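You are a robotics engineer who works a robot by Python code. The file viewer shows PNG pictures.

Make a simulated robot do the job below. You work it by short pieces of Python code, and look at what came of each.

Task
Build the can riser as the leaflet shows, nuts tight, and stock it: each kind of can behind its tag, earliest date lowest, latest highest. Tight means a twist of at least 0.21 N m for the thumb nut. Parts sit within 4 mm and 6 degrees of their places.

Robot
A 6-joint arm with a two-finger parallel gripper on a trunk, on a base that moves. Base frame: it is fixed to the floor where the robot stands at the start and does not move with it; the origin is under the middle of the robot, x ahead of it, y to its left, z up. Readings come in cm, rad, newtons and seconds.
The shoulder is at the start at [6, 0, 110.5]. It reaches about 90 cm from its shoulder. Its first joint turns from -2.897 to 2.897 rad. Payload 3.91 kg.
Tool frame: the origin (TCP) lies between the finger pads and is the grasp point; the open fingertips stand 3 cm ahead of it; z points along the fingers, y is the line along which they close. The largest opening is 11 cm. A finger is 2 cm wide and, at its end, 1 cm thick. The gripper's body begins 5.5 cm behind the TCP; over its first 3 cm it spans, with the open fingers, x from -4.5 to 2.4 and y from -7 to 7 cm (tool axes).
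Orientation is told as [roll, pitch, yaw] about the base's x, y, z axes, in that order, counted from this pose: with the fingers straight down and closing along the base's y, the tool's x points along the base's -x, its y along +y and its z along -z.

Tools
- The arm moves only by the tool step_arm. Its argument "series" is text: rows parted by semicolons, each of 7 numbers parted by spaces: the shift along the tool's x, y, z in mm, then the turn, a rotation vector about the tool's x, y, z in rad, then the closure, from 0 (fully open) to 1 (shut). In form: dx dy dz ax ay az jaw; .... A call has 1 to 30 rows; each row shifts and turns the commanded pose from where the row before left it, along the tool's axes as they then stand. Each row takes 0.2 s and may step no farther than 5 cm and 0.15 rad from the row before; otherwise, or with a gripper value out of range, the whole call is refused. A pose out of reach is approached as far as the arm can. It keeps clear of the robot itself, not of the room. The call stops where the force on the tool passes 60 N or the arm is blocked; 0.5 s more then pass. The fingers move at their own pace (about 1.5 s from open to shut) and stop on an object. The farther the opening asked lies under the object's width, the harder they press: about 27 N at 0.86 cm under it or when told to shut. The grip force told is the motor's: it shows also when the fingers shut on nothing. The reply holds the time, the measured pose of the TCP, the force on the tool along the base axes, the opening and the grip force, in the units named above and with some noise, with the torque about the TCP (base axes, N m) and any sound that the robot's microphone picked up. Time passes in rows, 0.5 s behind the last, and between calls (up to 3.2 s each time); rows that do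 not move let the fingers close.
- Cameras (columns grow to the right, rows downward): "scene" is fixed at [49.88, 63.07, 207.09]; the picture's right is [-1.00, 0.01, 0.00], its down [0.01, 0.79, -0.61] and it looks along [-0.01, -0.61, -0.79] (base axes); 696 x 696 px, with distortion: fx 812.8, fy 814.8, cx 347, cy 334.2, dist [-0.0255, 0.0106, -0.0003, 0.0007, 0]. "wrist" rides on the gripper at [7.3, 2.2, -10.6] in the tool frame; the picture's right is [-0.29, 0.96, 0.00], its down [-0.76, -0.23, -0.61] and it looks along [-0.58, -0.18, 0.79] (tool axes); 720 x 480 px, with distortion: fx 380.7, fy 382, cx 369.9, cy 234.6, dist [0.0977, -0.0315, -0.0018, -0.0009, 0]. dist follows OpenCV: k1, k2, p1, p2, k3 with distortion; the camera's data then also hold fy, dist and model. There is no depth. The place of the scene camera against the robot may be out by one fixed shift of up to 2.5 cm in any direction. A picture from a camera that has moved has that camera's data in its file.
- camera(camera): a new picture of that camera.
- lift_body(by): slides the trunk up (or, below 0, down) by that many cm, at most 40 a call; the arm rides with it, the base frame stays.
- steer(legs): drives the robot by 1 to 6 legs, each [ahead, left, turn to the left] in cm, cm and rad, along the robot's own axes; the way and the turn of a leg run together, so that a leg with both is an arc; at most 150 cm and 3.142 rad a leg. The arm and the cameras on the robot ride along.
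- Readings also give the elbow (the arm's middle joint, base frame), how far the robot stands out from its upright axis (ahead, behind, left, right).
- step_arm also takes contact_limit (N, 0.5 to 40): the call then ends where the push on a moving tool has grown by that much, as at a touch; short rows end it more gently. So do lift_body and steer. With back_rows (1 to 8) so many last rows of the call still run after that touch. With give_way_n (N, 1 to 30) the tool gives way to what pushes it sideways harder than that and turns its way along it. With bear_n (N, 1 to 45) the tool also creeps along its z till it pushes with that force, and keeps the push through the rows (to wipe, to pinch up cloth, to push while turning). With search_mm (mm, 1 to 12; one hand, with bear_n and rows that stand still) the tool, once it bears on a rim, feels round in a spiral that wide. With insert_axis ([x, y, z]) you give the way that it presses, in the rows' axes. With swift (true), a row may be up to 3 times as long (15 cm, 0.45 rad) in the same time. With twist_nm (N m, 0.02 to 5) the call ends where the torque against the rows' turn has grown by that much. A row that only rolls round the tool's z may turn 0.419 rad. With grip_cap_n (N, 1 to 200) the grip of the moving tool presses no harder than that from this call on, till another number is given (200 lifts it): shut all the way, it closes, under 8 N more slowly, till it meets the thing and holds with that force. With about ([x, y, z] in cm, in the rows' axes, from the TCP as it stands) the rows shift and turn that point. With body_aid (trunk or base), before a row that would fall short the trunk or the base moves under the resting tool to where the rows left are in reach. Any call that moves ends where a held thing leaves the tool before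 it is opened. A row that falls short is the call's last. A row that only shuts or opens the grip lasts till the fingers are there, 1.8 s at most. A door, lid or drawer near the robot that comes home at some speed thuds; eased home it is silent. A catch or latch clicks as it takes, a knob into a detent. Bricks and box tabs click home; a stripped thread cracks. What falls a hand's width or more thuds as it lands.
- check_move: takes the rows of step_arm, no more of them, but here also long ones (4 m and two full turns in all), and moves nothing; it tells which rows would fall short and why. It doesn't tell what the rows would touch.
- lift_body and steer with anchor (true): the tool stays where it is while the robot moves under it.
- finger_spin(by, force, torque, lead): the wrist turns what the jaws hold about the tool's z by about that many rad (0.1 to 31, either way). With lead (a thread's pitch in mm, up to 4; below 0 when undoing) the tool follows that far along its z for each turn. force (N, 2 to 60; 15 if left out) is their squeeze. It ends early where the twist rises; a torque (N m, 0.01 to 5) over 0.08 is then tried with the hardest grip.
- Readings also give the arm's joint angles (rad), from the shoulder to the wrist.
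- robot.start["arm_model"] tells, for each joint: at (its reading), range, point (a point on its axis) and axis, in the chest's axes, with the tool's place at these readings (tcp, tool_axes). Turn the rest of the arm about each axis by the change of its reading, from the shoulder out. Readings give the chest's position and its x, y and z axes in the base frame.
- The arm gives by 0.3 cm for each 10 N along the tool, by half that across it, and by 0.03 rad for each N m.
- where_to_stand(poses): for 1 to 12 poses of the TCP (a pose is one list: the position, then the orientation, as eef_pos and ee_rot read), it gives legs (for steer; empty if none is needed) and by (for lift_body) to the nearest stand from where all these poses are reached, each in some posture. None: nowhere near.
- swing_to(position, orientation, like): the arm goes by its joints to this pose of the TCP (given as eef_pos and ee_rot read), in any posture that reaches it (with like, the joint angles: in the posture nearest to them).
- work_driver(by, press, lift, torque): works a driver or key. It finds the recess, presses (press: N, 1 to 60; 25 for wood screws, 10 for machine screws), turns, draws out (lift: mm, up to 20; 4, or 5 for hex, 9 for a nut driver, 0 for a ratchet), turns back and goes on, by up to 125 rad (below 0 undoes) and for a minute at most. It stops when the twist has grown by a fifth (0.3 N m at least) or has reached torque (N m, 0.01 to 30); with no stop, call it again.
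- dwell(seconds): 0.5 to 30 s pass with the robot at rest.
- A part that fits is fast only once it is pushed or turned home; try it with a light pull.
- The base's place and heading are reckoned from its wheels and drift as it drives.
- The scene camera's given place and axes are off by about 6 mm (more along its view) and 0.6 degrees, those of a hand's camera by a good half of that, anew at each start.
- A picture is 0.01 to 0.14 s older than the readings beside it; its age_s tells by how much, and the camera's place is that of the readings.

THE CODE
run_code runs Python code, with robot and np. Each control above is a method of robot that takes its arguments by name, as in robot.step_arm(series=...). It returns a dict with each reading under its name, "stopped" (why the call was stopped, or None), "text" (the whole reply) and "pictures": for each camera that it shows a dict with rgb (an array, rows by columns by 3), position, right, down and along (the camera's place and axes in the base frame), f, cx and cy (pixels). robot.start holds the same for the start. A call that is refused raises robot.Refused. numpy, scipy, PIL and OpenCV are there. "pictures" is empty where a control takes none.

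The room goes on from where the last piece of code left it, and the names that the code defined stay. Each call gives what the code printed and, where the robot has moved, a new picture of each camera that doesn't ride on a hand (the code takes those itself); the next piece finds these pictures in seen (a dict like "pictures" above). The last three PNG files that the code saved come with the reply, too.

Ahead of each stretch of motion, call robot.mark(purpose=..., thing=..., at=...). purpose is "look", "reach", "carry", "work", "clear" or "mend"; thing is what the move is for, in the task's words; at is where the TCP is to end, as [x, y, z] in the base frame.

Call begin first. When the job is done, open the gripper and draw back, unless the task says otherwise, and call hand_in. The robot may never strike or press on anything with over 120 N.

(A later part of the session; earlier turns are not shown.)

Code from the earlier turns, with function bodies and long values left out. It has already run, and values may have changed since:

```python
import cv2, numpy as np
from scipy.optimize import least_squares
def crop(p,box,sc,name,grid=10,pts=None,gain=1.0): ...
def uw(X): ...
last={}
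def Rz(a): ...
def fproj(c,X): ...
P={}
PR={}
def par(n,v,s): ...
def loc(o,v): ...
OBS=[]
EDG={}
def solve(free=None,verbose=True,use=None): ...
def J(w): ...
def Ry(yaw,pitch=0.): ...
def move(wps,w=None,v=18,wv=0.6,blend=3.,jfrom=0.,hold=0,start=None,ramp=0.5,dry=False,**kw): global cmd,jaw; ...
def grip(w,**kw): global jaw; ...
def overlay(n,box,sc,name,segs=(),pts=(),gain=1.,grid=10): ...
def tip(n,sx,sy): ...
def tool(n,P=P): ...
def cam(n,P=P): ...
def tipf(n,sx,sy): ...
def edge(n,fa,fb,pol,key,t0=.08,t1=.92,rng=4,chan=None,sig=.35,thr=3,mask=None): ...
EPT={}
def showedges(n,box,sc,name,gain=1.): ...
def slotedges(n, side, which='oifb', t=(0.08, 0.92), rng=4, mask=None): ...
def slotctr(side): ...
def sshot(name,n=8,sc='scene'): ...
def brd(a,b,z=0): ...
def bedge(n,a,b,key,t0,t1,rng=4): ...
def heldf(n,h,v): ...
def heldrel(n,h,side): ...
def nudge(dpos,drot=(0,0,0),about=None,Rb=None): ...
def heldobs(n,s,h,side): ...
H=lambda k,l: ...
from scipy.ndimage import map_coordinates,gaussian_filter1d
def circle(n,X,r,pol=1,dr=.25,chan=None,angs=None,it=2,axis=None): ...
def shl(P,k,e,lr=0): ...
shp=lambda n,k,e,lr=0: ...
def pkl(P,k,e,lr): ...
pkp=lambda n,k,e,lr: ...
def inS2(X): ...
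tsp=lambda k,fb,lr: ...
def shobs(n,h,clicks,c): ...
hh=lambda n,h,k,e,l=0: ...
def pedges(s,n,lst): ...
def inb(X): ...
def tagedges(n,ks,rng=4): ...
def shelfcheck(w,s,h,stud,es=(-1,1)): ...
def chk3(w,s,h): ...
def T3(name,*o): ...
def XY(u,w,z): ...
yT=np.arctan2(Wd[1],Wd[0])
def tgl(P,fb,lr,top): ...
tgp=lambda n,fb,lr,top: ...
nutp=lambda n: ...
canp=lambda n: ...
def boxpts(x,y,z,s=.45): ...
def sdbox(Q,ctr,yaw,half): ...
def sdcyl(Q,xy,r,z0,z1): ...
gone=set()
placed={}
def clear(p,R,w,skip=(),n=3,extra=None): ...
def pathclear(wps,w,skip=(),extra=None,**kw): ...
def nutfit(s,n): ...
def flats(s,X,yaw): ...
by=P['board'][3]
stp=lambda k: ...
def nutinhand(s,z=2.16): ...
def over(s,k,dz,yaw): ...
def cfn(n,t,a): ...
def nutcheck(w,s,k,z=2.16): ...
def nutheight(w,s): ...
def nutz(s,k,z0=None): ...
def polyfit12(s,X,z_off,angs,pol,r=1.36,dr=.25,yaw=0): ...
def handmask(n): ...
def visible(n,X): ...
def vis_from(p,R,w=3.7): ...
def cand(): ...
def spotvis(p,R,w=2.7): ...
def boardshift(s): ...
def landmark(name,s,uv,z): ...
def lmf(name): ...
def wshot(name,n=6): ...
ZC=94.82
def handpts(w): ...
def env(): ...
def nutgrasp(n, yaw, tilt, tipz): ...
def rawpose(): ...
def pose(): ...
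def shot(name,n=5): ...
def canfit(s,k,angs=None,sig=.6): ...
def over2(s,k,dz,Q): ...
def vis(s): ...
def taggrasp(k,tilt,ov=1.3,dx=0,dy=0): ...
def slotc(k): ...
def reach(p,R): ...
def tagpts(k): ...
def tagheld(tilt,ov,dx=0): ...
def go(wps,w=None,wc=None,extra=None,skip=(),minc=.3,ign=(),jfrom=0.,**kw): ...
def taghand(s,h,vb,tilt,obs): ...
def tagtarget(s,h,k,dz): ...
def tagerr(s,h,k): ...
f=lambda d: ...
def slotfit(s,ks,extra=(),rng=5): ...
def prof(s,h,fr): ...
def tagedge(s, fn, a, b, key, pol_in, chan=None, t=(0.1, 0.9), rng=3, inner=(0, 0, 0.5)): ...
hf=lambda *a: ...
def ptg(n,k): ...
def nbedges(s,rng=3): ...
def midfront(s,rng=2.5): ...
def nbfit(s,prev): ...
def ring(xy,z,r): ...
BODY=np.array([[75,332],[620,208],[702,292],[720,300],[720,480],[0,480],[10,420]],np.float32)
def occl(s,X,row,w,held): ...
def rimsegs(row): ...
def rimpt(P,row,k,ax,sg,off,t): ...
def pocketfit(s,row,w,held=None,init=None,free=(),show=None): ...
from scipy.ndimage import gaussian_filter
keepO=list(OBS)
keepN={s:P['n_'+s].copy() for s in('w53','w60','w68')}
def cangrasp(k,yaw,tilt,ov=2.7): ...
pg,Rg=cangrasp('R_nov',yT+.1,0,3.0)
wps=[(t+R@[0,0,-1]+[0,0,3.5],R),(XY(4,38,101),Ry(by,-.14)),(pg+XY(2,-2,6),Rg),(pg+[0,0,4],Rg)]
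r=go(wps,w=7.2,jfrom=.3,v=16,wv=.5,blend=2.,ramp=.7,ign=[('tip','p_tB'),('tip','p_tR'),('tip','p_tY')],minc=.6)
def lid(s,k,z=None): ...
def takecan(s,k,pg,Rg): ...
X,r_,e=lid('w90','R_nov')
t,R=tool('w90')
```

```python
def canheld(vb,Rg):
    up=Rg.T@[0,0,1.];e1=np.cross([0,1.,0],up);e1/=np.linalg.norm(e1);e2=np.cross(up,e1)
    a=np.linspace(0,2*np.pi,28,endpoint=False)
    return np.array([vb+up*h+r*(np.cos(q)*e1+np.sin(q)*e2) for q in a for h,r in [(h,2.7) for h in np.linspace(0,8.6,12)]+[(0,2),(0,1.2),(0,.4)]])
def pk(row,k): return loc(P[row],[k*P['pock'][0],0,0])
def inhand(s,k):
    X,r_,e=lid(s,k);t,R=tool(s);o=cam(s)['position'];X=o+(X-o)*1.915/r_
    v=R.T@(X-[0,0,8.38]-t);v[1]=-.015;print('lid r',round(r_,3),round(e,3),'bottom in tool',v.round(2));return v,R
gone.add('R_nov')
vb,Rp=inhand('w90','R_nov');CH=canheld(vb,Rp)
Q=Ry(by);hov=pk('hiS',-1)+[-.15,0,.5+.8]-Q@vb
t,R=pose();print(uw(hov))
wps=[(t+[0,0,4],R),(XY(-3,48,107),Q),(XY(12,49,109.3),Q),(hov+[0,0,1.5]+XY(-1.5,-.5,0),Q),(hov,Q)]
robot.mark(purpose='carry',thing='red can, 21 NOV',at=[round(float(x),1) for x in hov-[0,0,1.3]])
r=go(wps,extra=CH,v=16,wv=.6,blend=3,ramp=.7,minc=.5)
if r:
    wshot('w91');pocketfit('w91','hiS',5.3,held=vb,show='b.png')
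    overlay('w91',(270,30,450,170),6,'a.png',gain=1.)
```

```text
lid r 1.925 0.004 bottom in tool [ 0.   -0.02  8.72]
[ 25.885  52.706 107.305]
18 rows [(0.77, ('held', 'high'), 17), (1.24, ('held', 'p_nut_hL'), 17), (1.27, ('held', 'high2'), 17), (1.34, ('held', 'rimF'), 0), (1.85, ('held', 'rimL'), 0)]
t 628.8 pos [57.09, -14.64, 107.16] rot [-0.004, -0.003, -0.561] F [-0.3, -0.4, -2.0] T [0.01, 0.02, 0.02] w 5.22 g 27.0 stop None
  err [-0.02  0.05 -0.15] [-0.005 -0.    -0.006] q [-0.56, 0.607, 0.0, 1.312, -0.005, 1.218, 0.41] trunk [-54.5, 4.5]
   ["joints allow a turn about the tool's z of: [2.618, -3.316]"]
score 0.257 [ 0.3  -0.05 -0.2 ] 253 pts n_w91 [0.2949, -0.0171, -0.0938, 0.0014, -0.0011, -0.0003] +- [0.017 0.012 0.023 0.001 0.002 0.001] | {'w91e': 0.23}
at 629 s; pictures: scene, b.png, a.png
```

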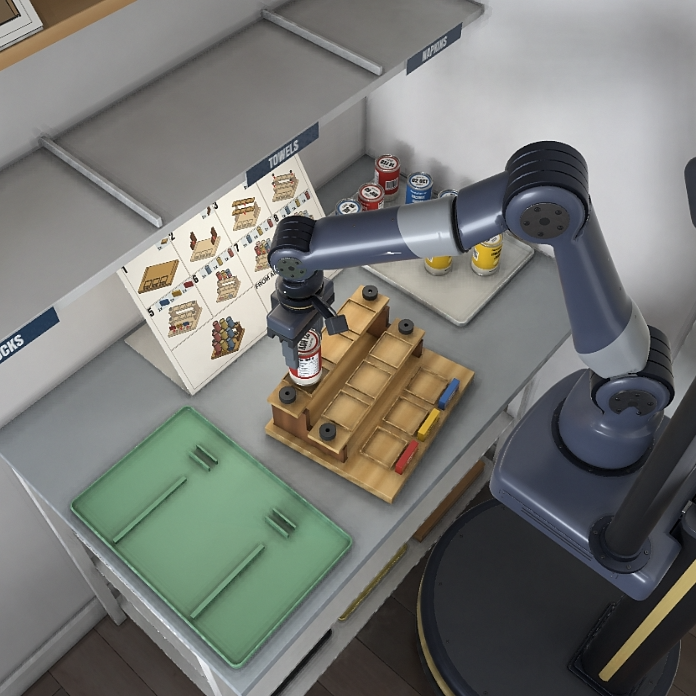

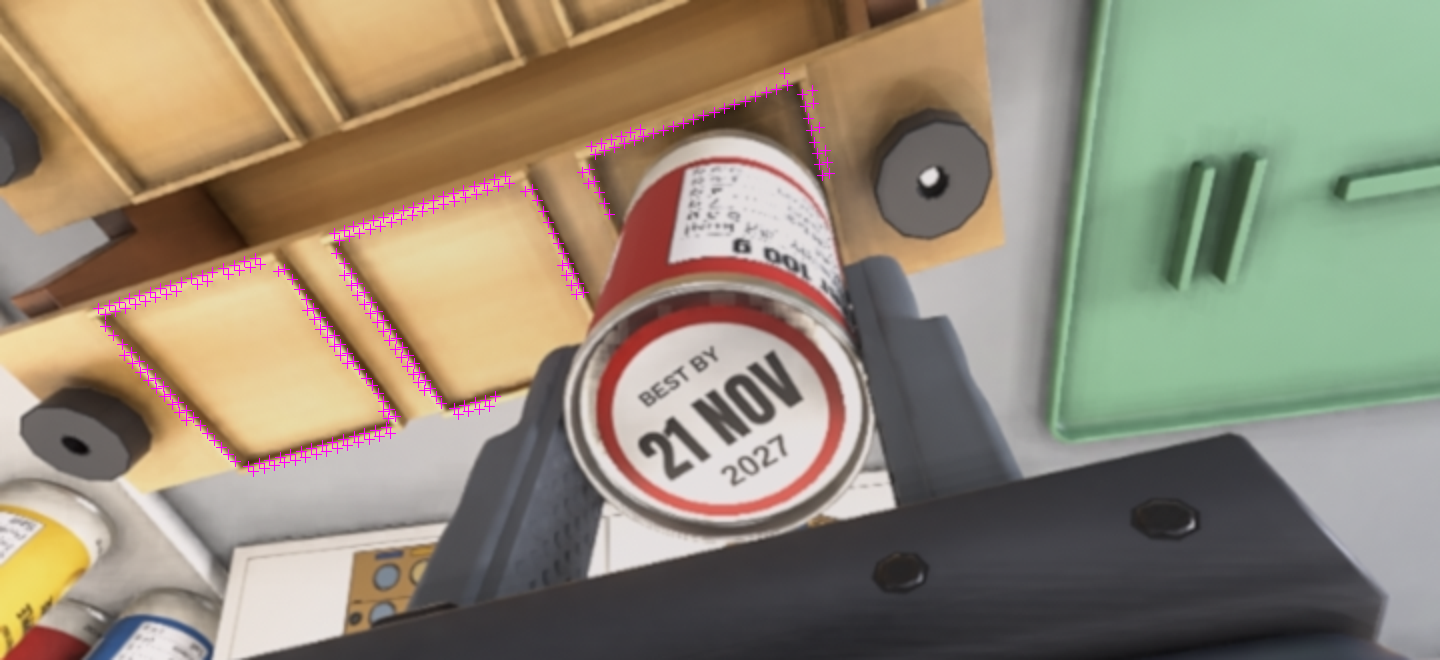

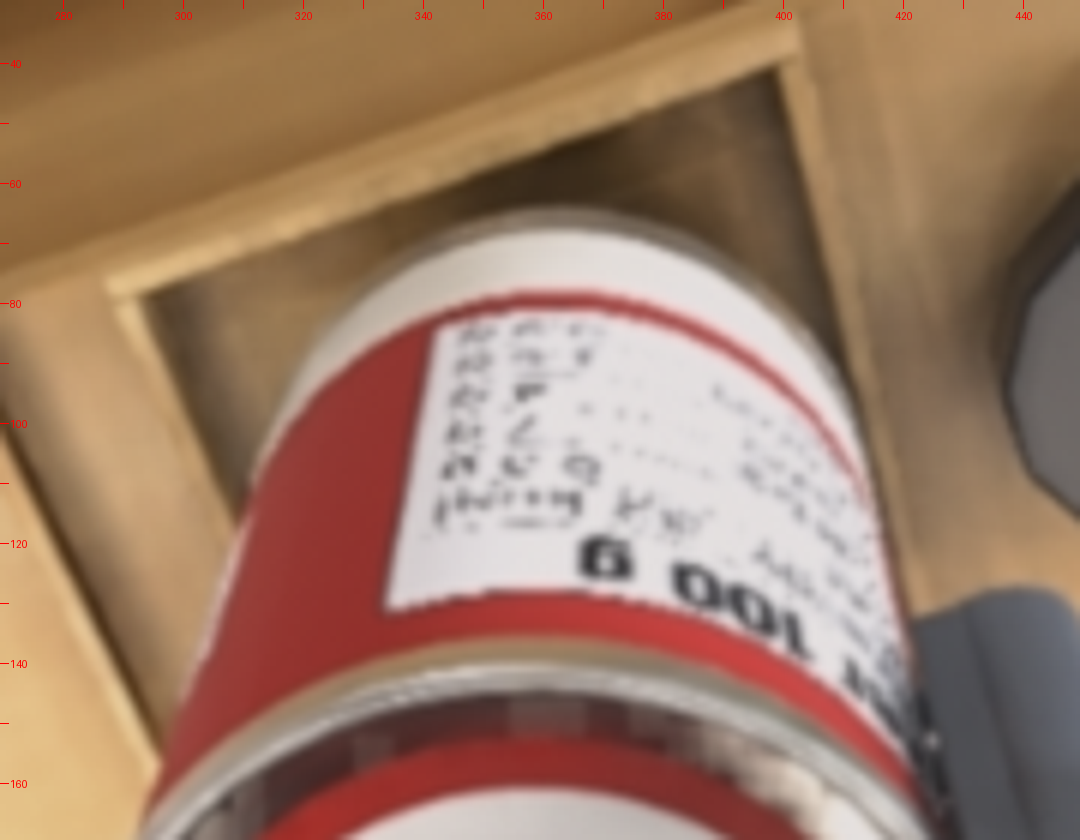

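```python
def foot(s,vb,show=None,r0=2.66):
    t,R=tool(s);X=t+R@vb;c=cam(s);a0=np.arctan2(*(c['position']-X)[1::-1]);img=c['rgb'].astype(float)
    ch=img[...,2];out=[]
    for name,dz,rr,win in(('label',.33,2.62,.3),):
        Xc=X+[0,0,dz]
        for it in range(3):
            pts=[];ss=np.linspace(-win,win,41)*(1 if it==0 else .6)
            for a in a0+np.radians(np.arange(-60,61,5)):
                d=np.array([np.cos(a),np.sin(a),0]);uv=fproj(c,Xc+np.outer(rr+ss,d))
                g=-gaussian_filter1d(map_coordinates(ch,uv.T[::-1],order=3,prefilter=False,mode='nearest'),1.5,order=1);i=2+np.argmax(g[2:-2]);pts.append(Xc+d*(rr+ss[i]))
            pts=np.array(pts);so=least_squares(lambda x:np.hypot(*(pts[:,:2]-x).T)-rr,Xc[:2],loss='cauchy',f_scale=.02);Xc=np.r_[so.x,Xc[2]]
        sf=least_squares(lambda x:np.hypot(*(pts[:,:2]-x[:2]).T)-x[2],[*Xc[:2],rr],loss='cauchy',f_scale=.02)
        v=R.T@(Xc-[0,0,dz]-t);print(name,'foot in tool',v.round(3),'rms',so.fun.std().round(3),'free r',sf.x[2].round(3),(R.T@(np.r_[sf.x[:2],X[2]]-t)).round(3))
    if show: overlay(s,(280,35,440,155),6,show,pts=list(pts)+[Xc-[0,0,dz]+r0*np.array([np.cos(a),np.sin(a),0]) for a in a0+np.radians(np.arange(-75,76,15))])
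    return v
def canerr(s,v,row,k):
    t,R=tool(s);return Rz(by).T@(t+R@v-pk(row,k))
v=foot('w91',vb,'a.png');print(canerr('w91',v,'hiS',-1),canerr('w91',vb,'hiS',-1))
```

```text
label foot in tool [ 0.024 -0.037  8.723] rms 0.033 free r 2.698 [-0.062 -0.054  8.724]
[0.092 0.052 1.061] [0.112 0.074 1.061]
at 629 s; pictures: a.png
```

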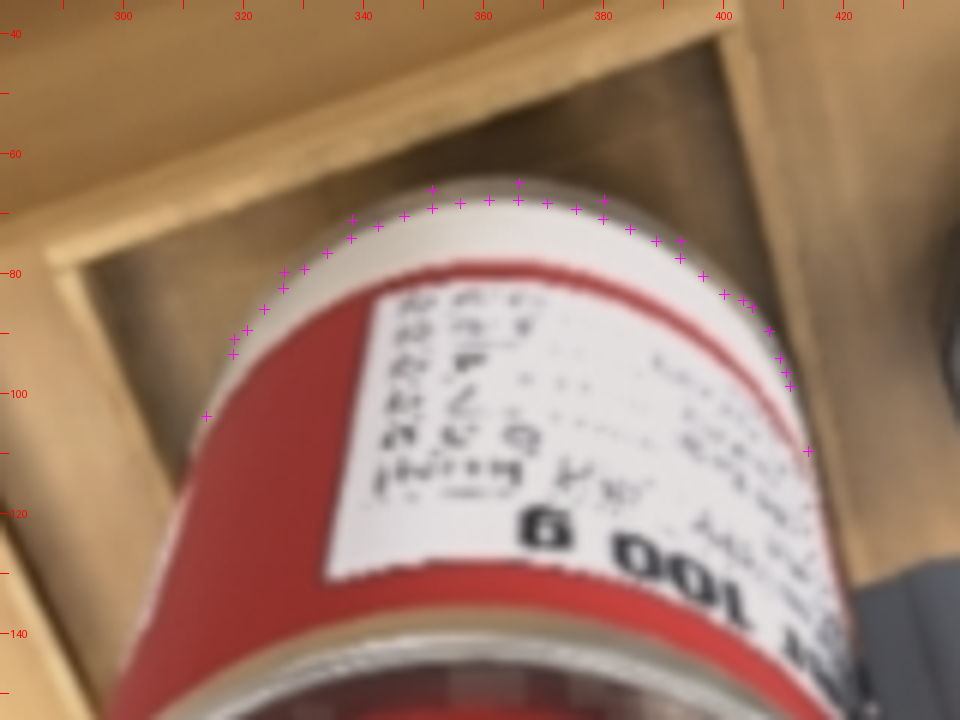

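```python
def setdown(s,v,row,k,lim=4,gain=1.):
    e=canerr(s,v,row,k)
    move([nudge([-e[0]*gain,-e[1]*gain,-max(e[2]-.8,.02)]),nudge([-e[0]*gain,-e[1]*gain,-e[2]-.25])],v=1.3,blend=.1,ramp=.2,contact_limit=lim)
vb=(v+vb)/2
setdown('w91',vb,'hiS',-1)
wshot('w92');pocketfit('w92','hiS',5.3,held=vb,init=P['n_w91'][:3]);print(canerr('w92',vb,'hiS',-1))
overlay('w92',(270,30,450,170),6,'a.png',gain=1.)
```

```text
t 630.8 pos [56.97, -14.68, 106.06] rot [-0.006, -0.001, -0.561] F [-0.2, 0.2, -0.5] T [0.04, 0.03, 0.01] w 5.22 g 27.0 stop stopped in row 7: the force on the tool changed by as much as was asked; the commanded pose now lies on the row's line, as far along as the tool got
  err [-0.   -0.04  0.21] [-0.001  0.003 -0.   ] q [-0.56, 0.616, 0.0, 1.333, -0.005, 1.19, 0.408] trunk [-54.5, 4.5]
   ["joints allow a turn about the tool's z of: [2.618, -3.316]", "stopped in row 7: the force on the tool changed by as much as was asked; the commanded pose now lies on the row's line, as far along as the tool got"]
score 0.257 [-0.05 -0.05  0.  ] 254 pts n_w92 [0.2166, -0.0505, -0.0012, 0.0018, -0.0018, -0.0004] +- [0.016 0.01  0.022 0.001 0.002 0.001] | {'w92e': 0.25}
[-0.042 -0.115  0.054]
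at 631 s; pictures: scene, a.png
```

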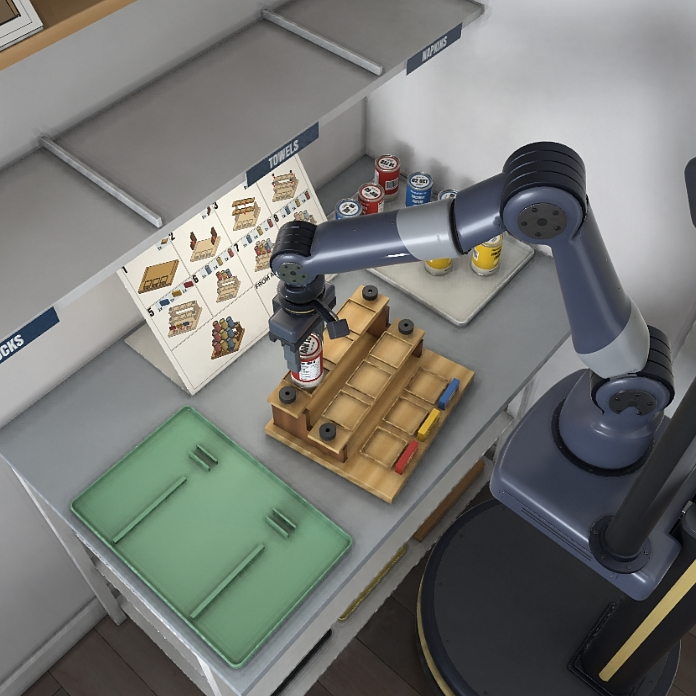

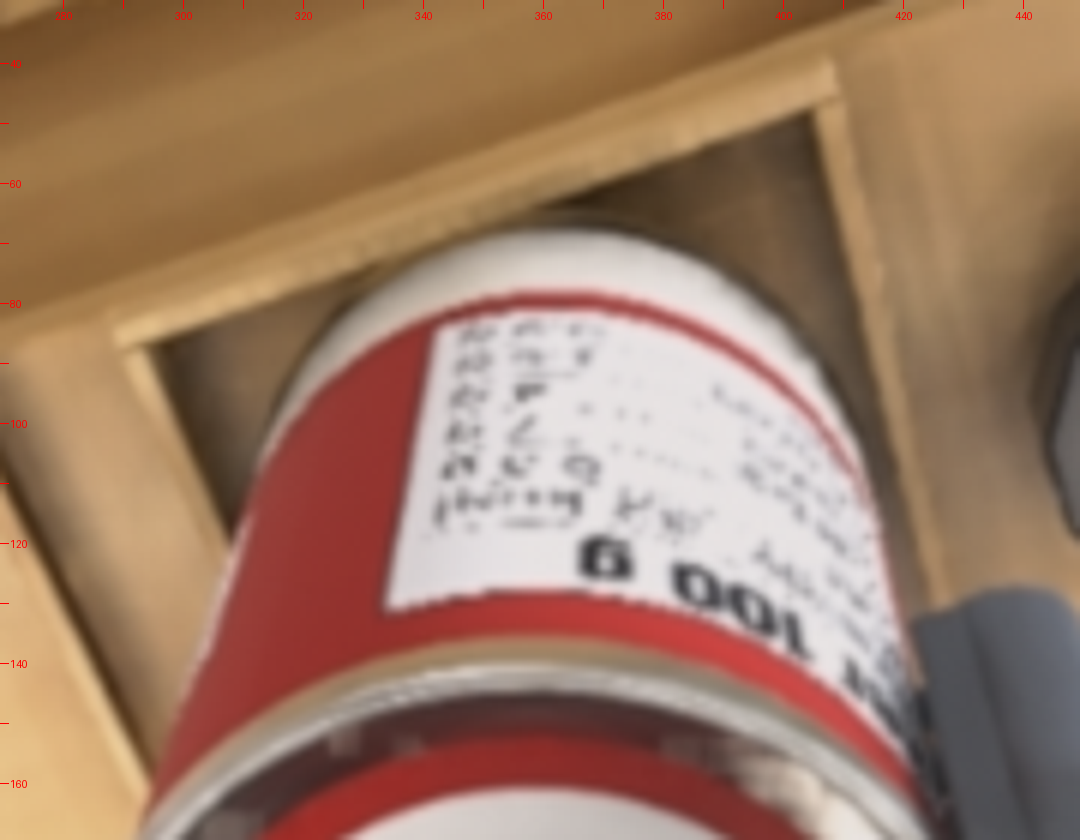

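```python
def stocked(k,row,j): placed[k]=lambda Q:sdcyl(Q,pk(row,j),2.72,P[row][2],P[row][2]+8.65)
def hoverlook(k,s,ss):
    wshot(s);sshot(ss);X,r_,e=lid(s,k);print(X-canp(k)(P),round(r_,3),round(e,3));overlay(s,(0,0,720,400),1,'a.png',pts=[X],grid=0)
stocked('R_nov','hiS',-1)
robot.mark(purpose='clear',thing='red can, 21 NOV',at=[round(float(x),1) for x in pose()[0]+[0,0,4]])
grip(7.0)
pg,Rg=cangrasp('Y_aug',yT-.1,0,2.8)
t,R=pose()
wps=[(t+[0,0,5.5],R),(XY(3,50,108.5),Ry(by-.12)),(pg+XY(2.5,0,7),Rg),(pg+[0,0,4],Rg)]
robot.mark(purpose='reach',thing='yellow can, 12 AUG',at=[round(float(x),1) for x in pg])
r=go(wps,v=20,wv=.6,blend=2.2,ramp=.7,minc=.5)
if r: hoverlook('Y_aug','w93','s69')
```

```text
t 631.6 pos [56.97, -14.69, 106.3] rot [-0.006, -0.001, -0.561] F [0.6, 0.7, 0.8] T [0.03, 0.04, -0.03] w 7.0 g 0.1 stop None
18 rows [(0.62, ('tip', 'p_R_nov'), 0), (0.95, ('finger', 'p_R_nov'), 0), (1.42, ('tip', 'Y_aug'), 17), (3.38, ('tip', 'Y_jan'), 17), (4.11, ('finger', 'Y_aug'), 17)]
t 636.5 pos [23.25, -50.13, 98.62] rot [0.007, -0.001, -0.807] F [0.4, -0.1, -0.1] T [-0.03, 0.03, 0.01] w 7.0 g 0.0 stop None
  err [ 0.06  0.02 -0.43] [ 0.004 -0.006  0.002] q [0.534, 0.656, 0.0, 1.532, 0.009, 0.956, -0.443] trunk [-54.5, 4.5]
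   ["joints allow a turn about the tool's z of: [3.316, -2.443]"]
[-0.12   0.216  0.   ] 1.901 0.006
at 637 s; pictures: scene, a.png
```

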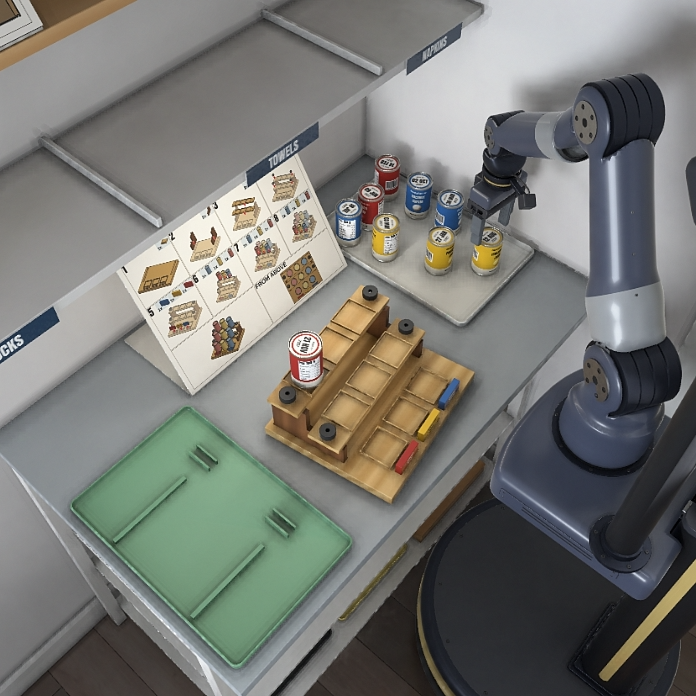

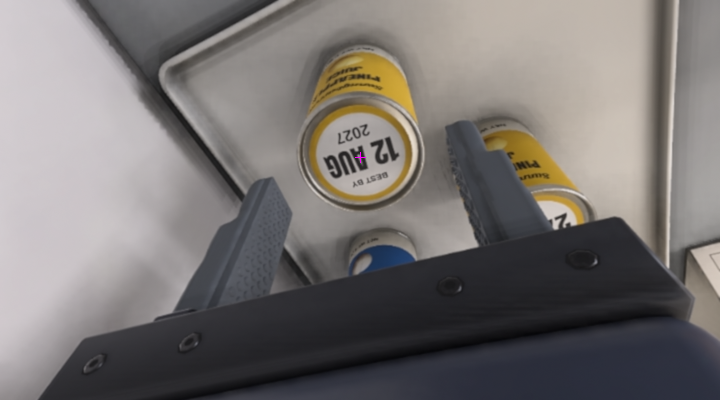

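```python
takecan('w93','Y_aug',pg,Rg)
wshot('w94');gone.add('Y_aug')
vb,Rp=inhand('w94','Y_aug');CH=canheld(vb,Rp)
Q=Ry(by+.55);hov=pk('hiS',0)+[-.22,.03,.5+.75]-Q@vb
t,R=pose();print(uw(hov))
wps=[(t+[0,0,3.5],R),(XY(-12,48,103.5),Ry(yT+.15)),(XY(4,50,109.2),Ry(by+.4)),(hov+[0,0,1.6]+XY(-2.5,-.5,0),Q),(hov,Q)]
robot.mark(purpose='carry',thing='yellow can, 12 AUG',at=[round(float(x),1) for x in hov-[0,0,1.25]])
r=go(wps,extra=CH,v=16,wv=.6,blend=3,ramp=.7,minc=.5)
def placelook(s,row,k):
    global vb
    wshot(s);pocketfit(s,row,5.3,held=vb,show='b.png');v=foot(s,vb,'a.png');print(canerr(s,v,row,k),canerr(s,vb,row,k));return v
if r: v=placelook('w95','hiS',0)
```

```text
t 638.1 pos [23.25, -49.98, 95.22] rot [-0.006, 0.0, -0.806] F [0.5, 0.0, 0.2] T [0.02, 0.01, 0.0] w 7.0 g 0.1 stop None
  err [ 0.17 -0.04  0.17] [-0.004  0.004  0.003] q [0.531, 0.717, 0.0, 1.566, -0.007, 0.857, -0.433] trunk [-54.5, 4.5]
   ["joints allow a turn about the tool's z of: [3.316, -2.443]"]
t 639.3 pos [23.19, -50.12, 95.16] rot [-0.006, 0.004, -0.809] F [-0.1, -0.2, 0.4] T [-0.01, 0.0, 0.01] w 5.2 g 26.8 stop None
lid r 1.915 0.005 bottom in tool [-0.05 -0.02  8.97]
[ 18.53   53.756 107.501]
19 rows [(0.7, ('held', 'high'), 18), (1.2, ('held', 'high2'), 18), (1.28, ('tip', 'p_R_nov'), 18), (1.7, ('finger', 'p_R_nov'), 18), (1.8, ('held', 'p_nut_hR'), 12)]
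t 644.2 pos [52.92, -20.86, 107.6] rot [0.004, 0.0, -0.003] F [0.1, 0.0, -2.7] T [-0.03, -0.03, 0.0] w 5.2 g 26.8 stop None
  err [-0.2  0.1  0.1] [ 0.004 -0.     0.002] q [-0.408, 0.539, 0.0, 1.41, 0.005, 1.194, -0.302] trunk [-54.5, 4.5]
   ["joints allow a turn about the tool's z of: [3.316, -2.618]"]
score 0.249 [ 0.25 -0.05 -0.2 ] 217 pts n_w95 [0.2181, -0.0695, -0.0978, 0.0009, -0.0008, -0.0016] +- [0.019 0.016 0.013 0.001 0.002 0.001] | {'w95e': 0.34}
label foot in tool [-0.001 -0.004  8.97 ] rms 0.027 free r 2.711 [-0.095 -0.049  8.97 ]
[-0.266 -0.031  1.251] [-0.219 -0.015  1.251]
at 644 s; pictures: scene, b.png, a.png
```

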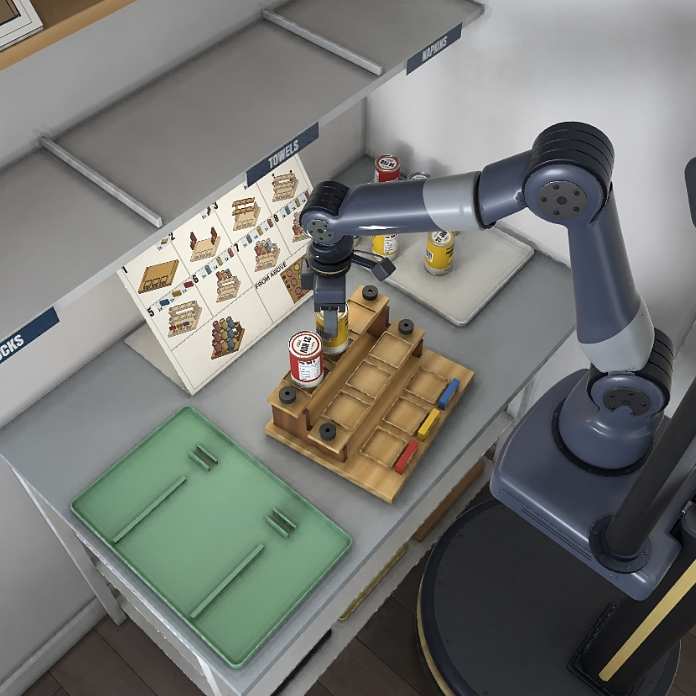

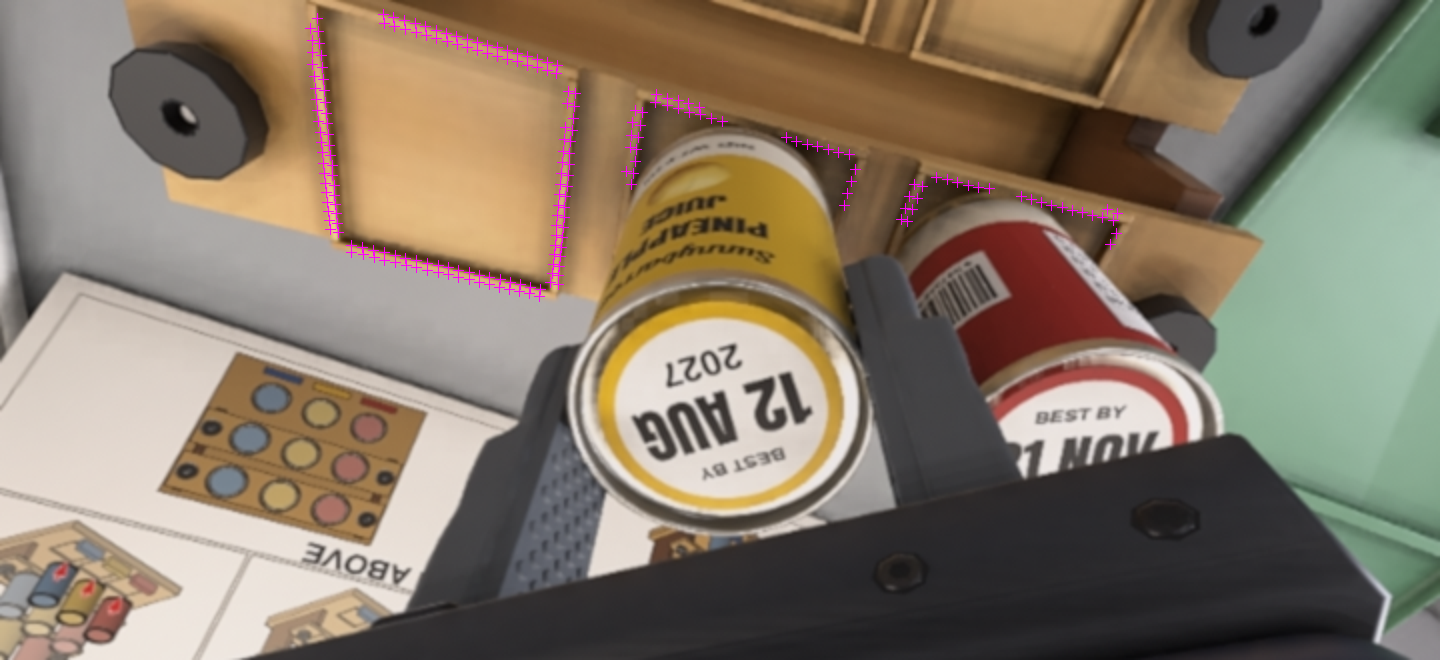

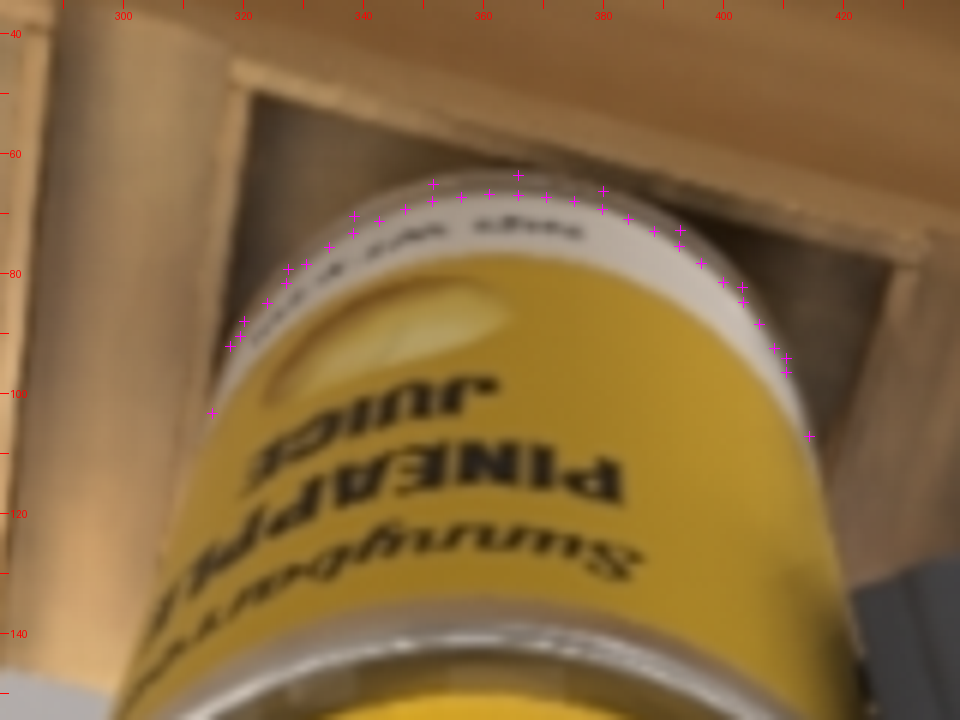

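```python
def down(s0,s,row,k,lim=4):
    setdown(s0,vb,row,k,lim)
    wshot(s);pocketfit(s,row,5.3,held=vb,init=P['n_'+s0][:3]);e=canerr(s,vb,row,k);print(e)
    overlay(s,(270,30,450,170),4,'a.png',gain=1.);return e
vb=(v+vb)/2
e=down('w95','w96','hiS',0)
```

```text
t 646.4 pos [53.22, -20.85, 106.42] rot [0.002, 0.002, -0.003] F [0.5, -0.3, 0.2] T [-0.07, 0.02, 0.0] w 5.2 g 26.9 stop stopped in row 8: the force on the tool changed by as much as was asked; the commanded pose now lies on the row's line, as far along as the tool got
  err [0.08 0.12 0.32] [-0.002  0.002  0.   ] q [-0.41, 0.562, 0.0, 1.414, 0.003, 1.166, -0.3] trunk [-54.5, 4.5]
   ["joints allow a turn about the tool's z of: [3.316, -2.618]", "stopped in row 8: the force on the tool changed by as much as was asked; the commanded pose now lies on the row's line, as far along as the tool got"]
score 0.254 [ 0.05 -0.1  -0.2 ] 239 pts n_w96 [0.2096, -0.1421, -0.144, -0.0001, -0.0005, -0.0022] +- [0.016 0.012 0.01  0.001 0.002 0.001] | {'w96e': 0.33}
[0.035 0.043 0.024]
at 646 s; pictures: scene, a.png
```

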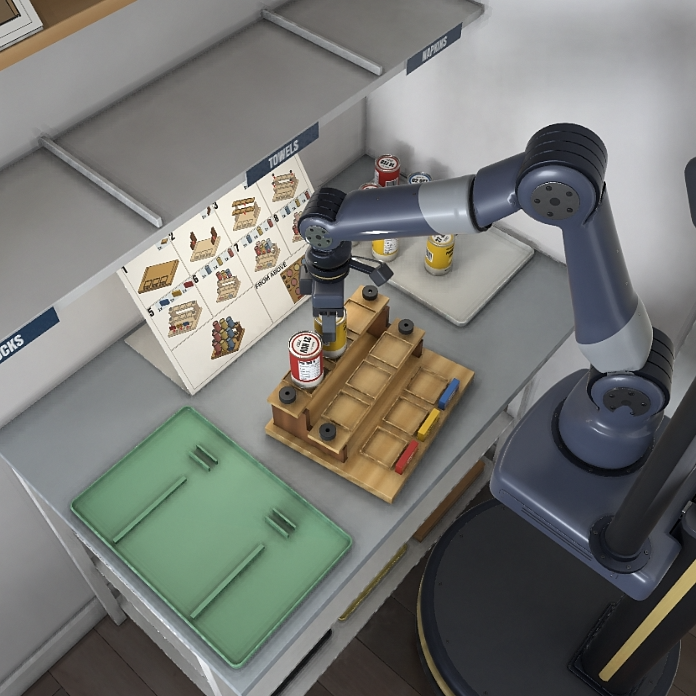

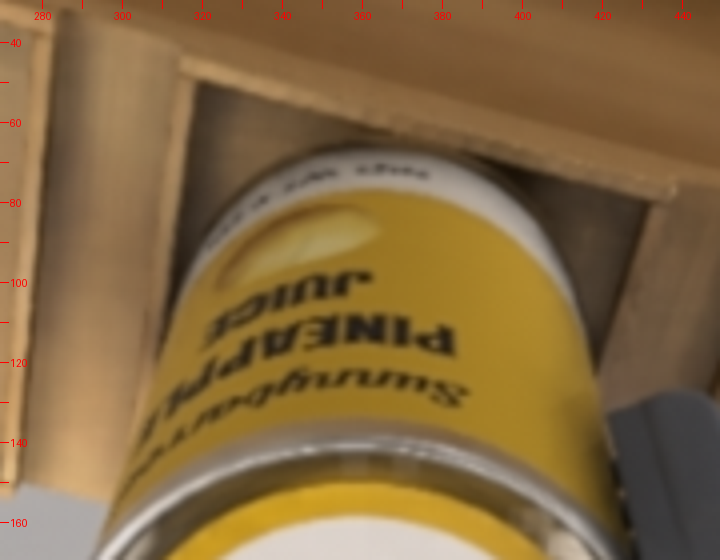

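```python
stocked('Y_aug','hiS',0)
SH=XY(0.2,11.05,110.5)
t,R=pose();el=np.array(last['elbow'])+[-.26,0,0];Wc=t-R[:,2]*20.5
L1,L2=np.linalg.norm(el-SH),np.linalg.norm(Wc-el);print(L1,L2)
def armclear(p,R):
    Wc=p-R[:,2]*20.5;d=Wc-SH;D=np.linalg.norm(d);e=d/D;up=np.array([0,0,1.])-e*e[2];up/=np.linalg.norm(up)
    x=(L1**2-L2**2+D*D)/(2*D);el=SH+e*x+up*np.sqrt(max(L1**2-x*x,0));E=env()
    Q=Wc+np.outer(np.linspace(0,1,30),el-Wc);rad=np.r_[5.3,np.linspace(4.3,5,27),7,7.5]
    return [(round(float((E[k](Q)-rad).min()),2),'arm',k) for k in('shelf','wall')]
if '_clear0' not in globals(): _clear0=clear
def clear(p,R,w,skip=(),n=3,extra=None): return sorted(_clear0(p,R,w,skip,n,extra)+armclear(p,R))[:n]
for dy in (-.3,-.6,-.9):
    for tl_ in (0,8,14):
        p,R=cangrasp('B_oct',yT+dy,np.radians(tl_),2.9);print(dy,tl_,clear(p,R,7.0,skip=('B_oct',),n=3),armclear(p+[0,0,4],R)[0],armclear(p+[0,0,7],R)[0])
```

```text
36.16044514598752 33.88713183604698
-0.3 0 [(0.52, 'body', 'wall'), (1.72, 'wrist', 'wall'), (1.76, 'finger', 'wall')] (2.26, 'arm', 'shelf') (-0.1, 'arm', 'shelf')
-0.3 8 [(0.9, 'body', 'wall'), (2.0, 'finger', 'wall'), (2.42, 'tip', 'wall')] (2.54, 'arm', 'shelf') (0.14, 'arm', 'shelf')
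-0.3 14 [(1.19, 'body', 'wall'), (2.15, 'finger', 'wall'), (2.38, 'tip', 'wall')] (3.42, 'arm', 'shelf') (0.95, 'arm', 'shelf')
-0.6 0 [(0.63, 'body', 'wall'), (1.73, 'wrist', 'wall'), (1.91, 'arm', 'wall')] (2.26, 'arm', 'shelf') (-0.1, 'arm', 'shelf')
-0.6 8 [(1.35, 'body', 'wall'), (2.55, 'finger', 'wall'), (2.7, 'tip', 'wall')] (2.42, 'arm', 'shelf') (0.02, 'arm', 'shelf')
-0.6 14 [(1.9, 'body', 'wall'), (2.54, 'finger', 'B_mar'), (2.63, 'tip', 'wall')] (3.15, 'arm', 'shelf') (0.75, 'arm', 'shelf')
-0.9 0 [(1.32, 'body', 'wall'), (1.55, 'finger', 'B_mar'), (1.69, 'tip', 'B_mar')] (2.26, 'arm', 'shelf') (-0.1, 'arm', 'shelf')
-0.9 8 [(1.33, 'finger', 'B_mar'), (1.52, 'tip', 'B_mar'), (1.91, 'tip', 'R_feb')] (2.27, 'arm', 'shelf') (-0.08, 'arm', 'shelf')
-0.9 14 [(1.14, 'finger', 'B_mar'), (1.4, 'tip', 'B_mar'), (1.79, 'tip', 'R_feb')] (2.78, 'arm', 'shelf') (0.44, 'arm', 'shelf')
at 646 s; pictures: none, as the robot has not moved
```

```python
tlc=np.radians(14)
pg,Rg=cangrasp('B_oct',yT-.55,tlc,3.7)
robot.mark(purpose='clear',thing='yellow can, 12 AUG',at=[round(float(x),1) for x in pose()[0]+[0,0,4]])
grip(6.8)
t,R=pose()
wps=[(t+[0,0,5.2],R),(XY(4,53,109),Ry(by+.0,-.08)),(XY(-14,58,102.5),Ry(yT-.3,-.2)),(pg+XY(2,-3.5,5.8),Rg),(pg+[0,0,4.5],Rg)]
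robot.mark(purpose='reach',thing='blue can, 02 OCT',at=[round(float(x),1) for x in pg])
r=go(wps,w=7.2,jfrom=.3,v=18,wv=.6,blend=2.2,ramp=.7,minc=.8,ign=[('tip','p_Y_aug'),('finger','p_Y_aug'),('tip','p_R_nov')])
if r: hoverlook('B_oct','w97','s70')
```

```text
t 647.2 pos [53.24, -20.83, 106.46] rot [0.002, 0.002, -0.003] F [-0.7, 0.0, -0.7] T [0.02, -0.01, 0.03] w 6.8 g 0.1 stop None
21 rows [(0.5, ('tip', 'p_Y_aug'), 0), (0.67, ('tip', 'p_R_nov'), 0), (0.95, ('finger', 'p_R_nov'), 0), (0.95, ('finger', 'p_Y_aug'), 0), (1.08, ('tip', 'B_oct'), 20)]
t 652.5 pos [35.88, -65.87, 98.53] rot [0.002, -0.246, -1.259] F [0.0, -0.2, -0.3] T [0.03, 0.02, 0.0] w 7.18 g 0.0 stop None
  err [-0.02 -0.03 -0.03] [-0.001 -0.002  0.001] q [0.415, 1.004, 0.0, 0.911, -0.035, 0.983, 0.147] trunk [-54.5, 4.5]
   ["joints allow a turn about the tool's z of: [2.793, -3.142]"]
[-0.037  0.184  0.   ] 1.92 0.004
at 653 s; pictures: scene, a.png
```

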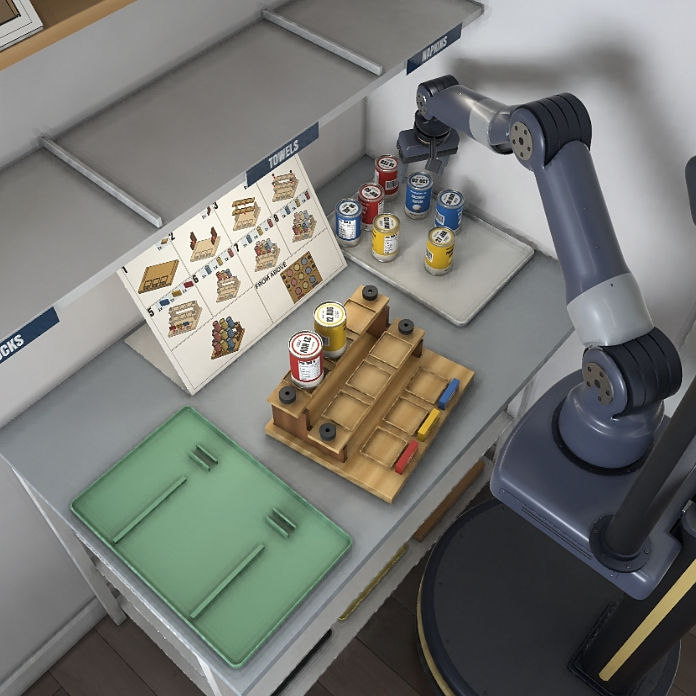

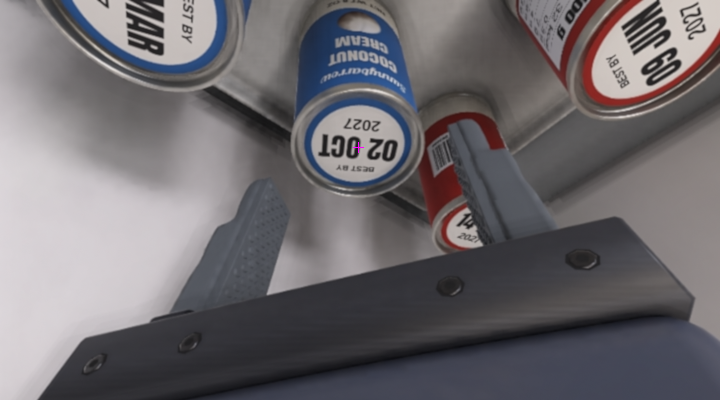

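```python
takecan('w97','B_oct',pg,Rg)
wshot('w98');gone.add('B_oct')
vb,Rp=inhand('w98','B_oct');CH=canheld(vb,Rp)
def keep(yaw): return Rz(yaw-np.arctan2(-Rp[0,1],Rp[1,1]))@Rp
def at(u,w,z,Q): return (XY(u,w,z)-Q@vb,Q)      # by the can's foot
Q=keep(by+.5);hov=pk('hiS',1)+[-.15,.06,.5+.75]-Q@vb
t,R=pose();print(uw(hov),uw(t+R@vb))
wps=[at(-26.6,70.2,88.6,R),at(-22.6,67.3,92.5,keep(yT-.42)),at(-20.3,62.5,96.4,keep(yT-.3)),at(-12,56,99,keep(yT+.05)),at(5,55,100.6,keep(by+.4)),(hov+[0,0,1.9]+XY(-1,0,0),Q),(hov,Q)]
robot.mark(purpose='carry',thing='blue can, 02 OCT',at=[round(float(x),1) for x in hov-[0,0,1.25]])
r=go(wps,extra=CH,v=14,wv=.6,blend=2,ramp=.7,minc=.65)
if r: v=placelook('w99','hiS',1)
```

```text
t 654.1 pos [36.0, -65.68, 94.05] rot [0.002, -0.246, -1.259] F [-0.6, 0.7, 0.4] T [-0.01, 0.04, -0.02] w 7.18 g 0.0 stop None
  err [ 0.13 -0.03 -0.01] [-0.001 -0.002  0.001] q [0.414, 1.061, 0.0, 0.946, -0.038, 0.888, 0.154] trunk [-54.5, 4.5]
   ["joints allow a turn about the tool's z of: [2.793, -3.142]"]
t 655.2 pos [36.01, -65.7, 94.05] rot [0.0, -0.245, -1.26] F [1.0, 0.3, 0.4] T [-0.02, -0.04, 0.07] w 5.17 g 26.8 stop None
lid r 1.946 0.006 bottom in tool [ 1.44 -0.02  7.61]
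[ 11.06   54.644 106.259] [-26.812  70.292  86.323]
22 rows [(0.56, ('held', 'B_mar'), 5), (0.72, ('held', 'high'), 21), (0.89, ('tip', 'p_Y_aug'), 21), (1.08, ('held', 'p_nut_hR'), 19), (1.17, ('finger', 'p_Y_aug'), 21)]
NOT MOVED [(0.56, ('held', 'B_mar'), 5)]
at 655 s; pictures: scene
```

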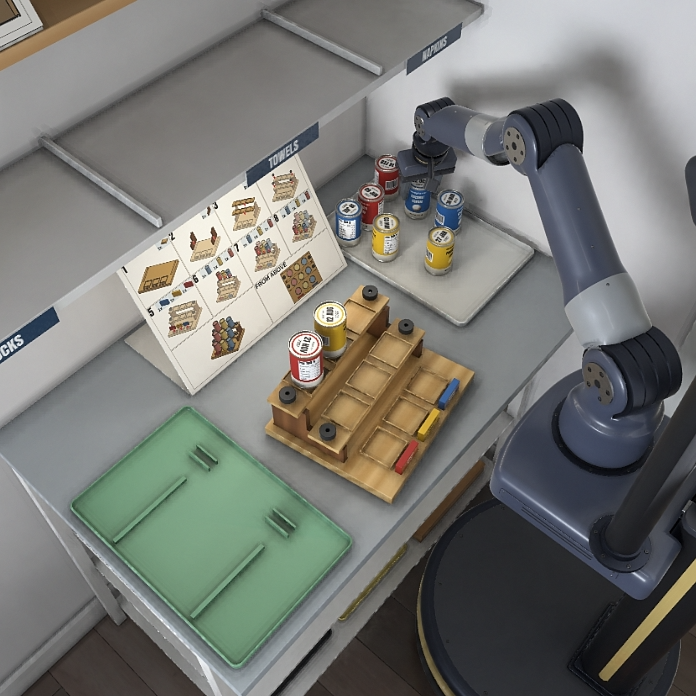

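```python
wps=[at(-26.5,70.3,88.6,R),at(-21.8,67.8,92.5,keep(yT-.42)),at(-19.8,62.8,96.4,keep(yT-.3)),at(-12,56,99,keep(yT+.05)),at(5,55,100.8,keep(by+.4)),(hov+[0,0,2.1]+XY(-.8,0,0),Q),(hov,Q)]
r=go(wps,extra=CH,v=14,wv=.6,blend=2,ramp=.7,minc=.68)
if r: v=placelook('w99','hiS',1)
```

```text
22 rows [(0.72, ('held', 'high'), 21), (0.89, ('tip', 'p_Y_aug'), 21), (1.06, ('wrist', 'shelf'), 5), (1.17, ('finger', 'p_Y_aug'), 21), (1.22, ('held', 'high2'), 21)]
t 660.7 pos [48.84, -27.34, 106.21] rot [-0.001, -0.25, -0.055] F [0.0, -0.3, -1.8] T [0.0, 0.03, 0.0] w 5.17 g 26.5 stop None
  err [-0.09 -0.14 -0.05] [-0.001 -0.005  0.   ] q [-0.195, 0.422, 0.0, 1.649, 0.147, 0.85, -0.546] trunk [-54.5, 4.5]
   ["joints allow a turn about the tool's z of: [3.491, -2.443]"]
score 0.238 [0.1 0.  0. ] 141 pts n_w99 [0.0873, 0.0308, -0.0416, -0.0001, -0.0002, -0.0022] +- [0.016 0.014 0.021 0.001 0.002 0.001] | {'w99e': 0.33}
label foot in tool [ 1.447 -0.047  7.603] rms 0.011 free r 2.675 [ 1.387 -0.063  7.618]
[-0.056 -0.138  1.162] [-0.064 -0.107  1.162]
at 661 s; pictures: scene, b.png, a.png
```

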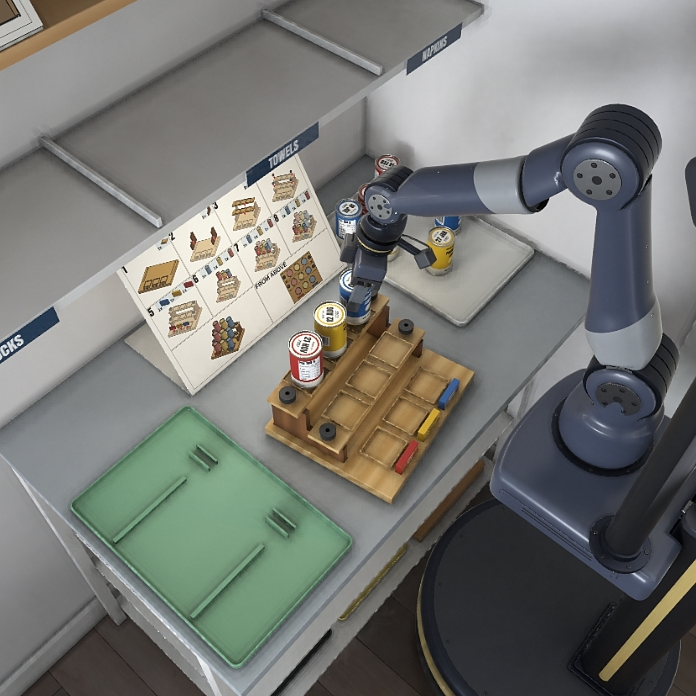

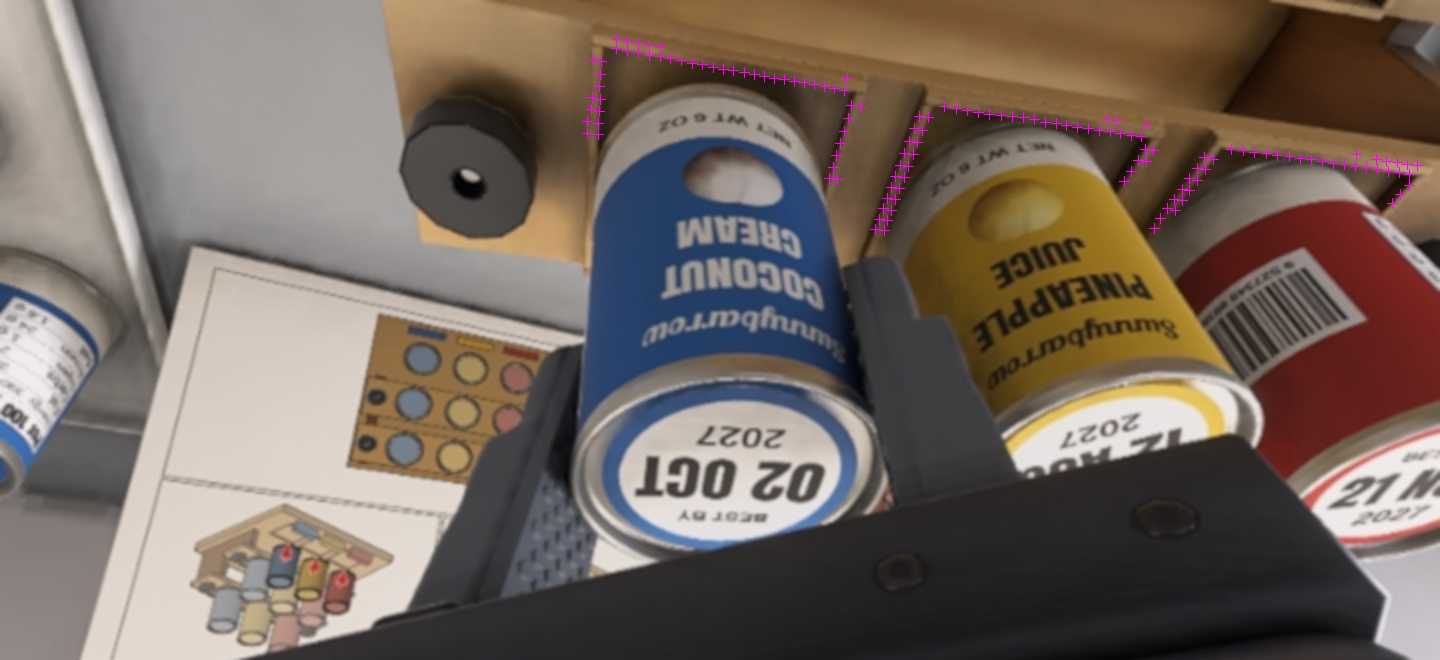

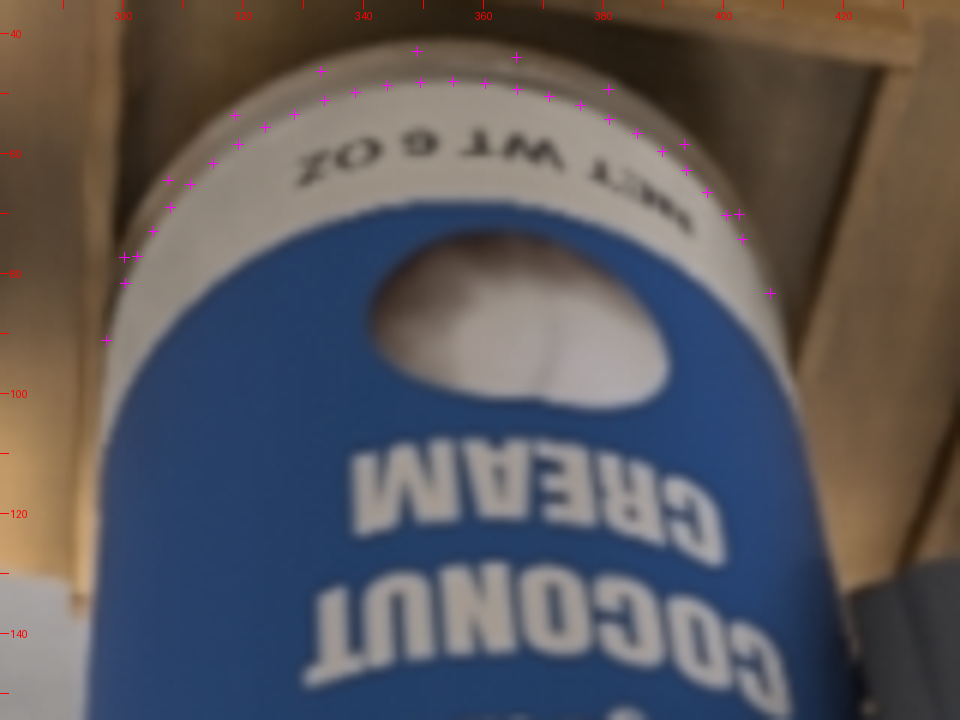

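```python
vb=(v+vb)/2
e=down('w99','w100','hiS',1)
```

```text
t 662.7 pos [48.81, -27.25, 105.17] rot [-0.001, -0.25, -0.055] F [0.6, 0.5, -2.1] T [0.01, 0.05, 0.01] w 5.17 g 26.8 stop stopped in row 7: the force on the tool changed by as much as was asked; the commanded pose now lies on the row's line, as far along as the tool got
  err [-0.15  0.02  0.37] [-0. -0.  0.] q [-0.199, 0.442, 0.0, 1.66, 0.148, 0.819, -0.548] trunk [-54.5, 4.5]
   ["joints allow a turn about the tool's z of: [3.491, -2.443]", "stopped in row 7: the force on the tool changed by as much as was asked; the commanded pose now lies on the row's line, as far along as the tool got"]
score 0.245 [ 0.15 -0.1   0.  ] 134 pts n_w100 [0.2487, -0.0199, -0.0841, -0.0001, -0.0003, -0.0023] +- [0.014 0.014 0.019 0.002 0.002 0.001] | {'w100e': 0.3}
[ 0.031 -0.02   0.08 ]
at 663 s; pictures: scene, a.png
```

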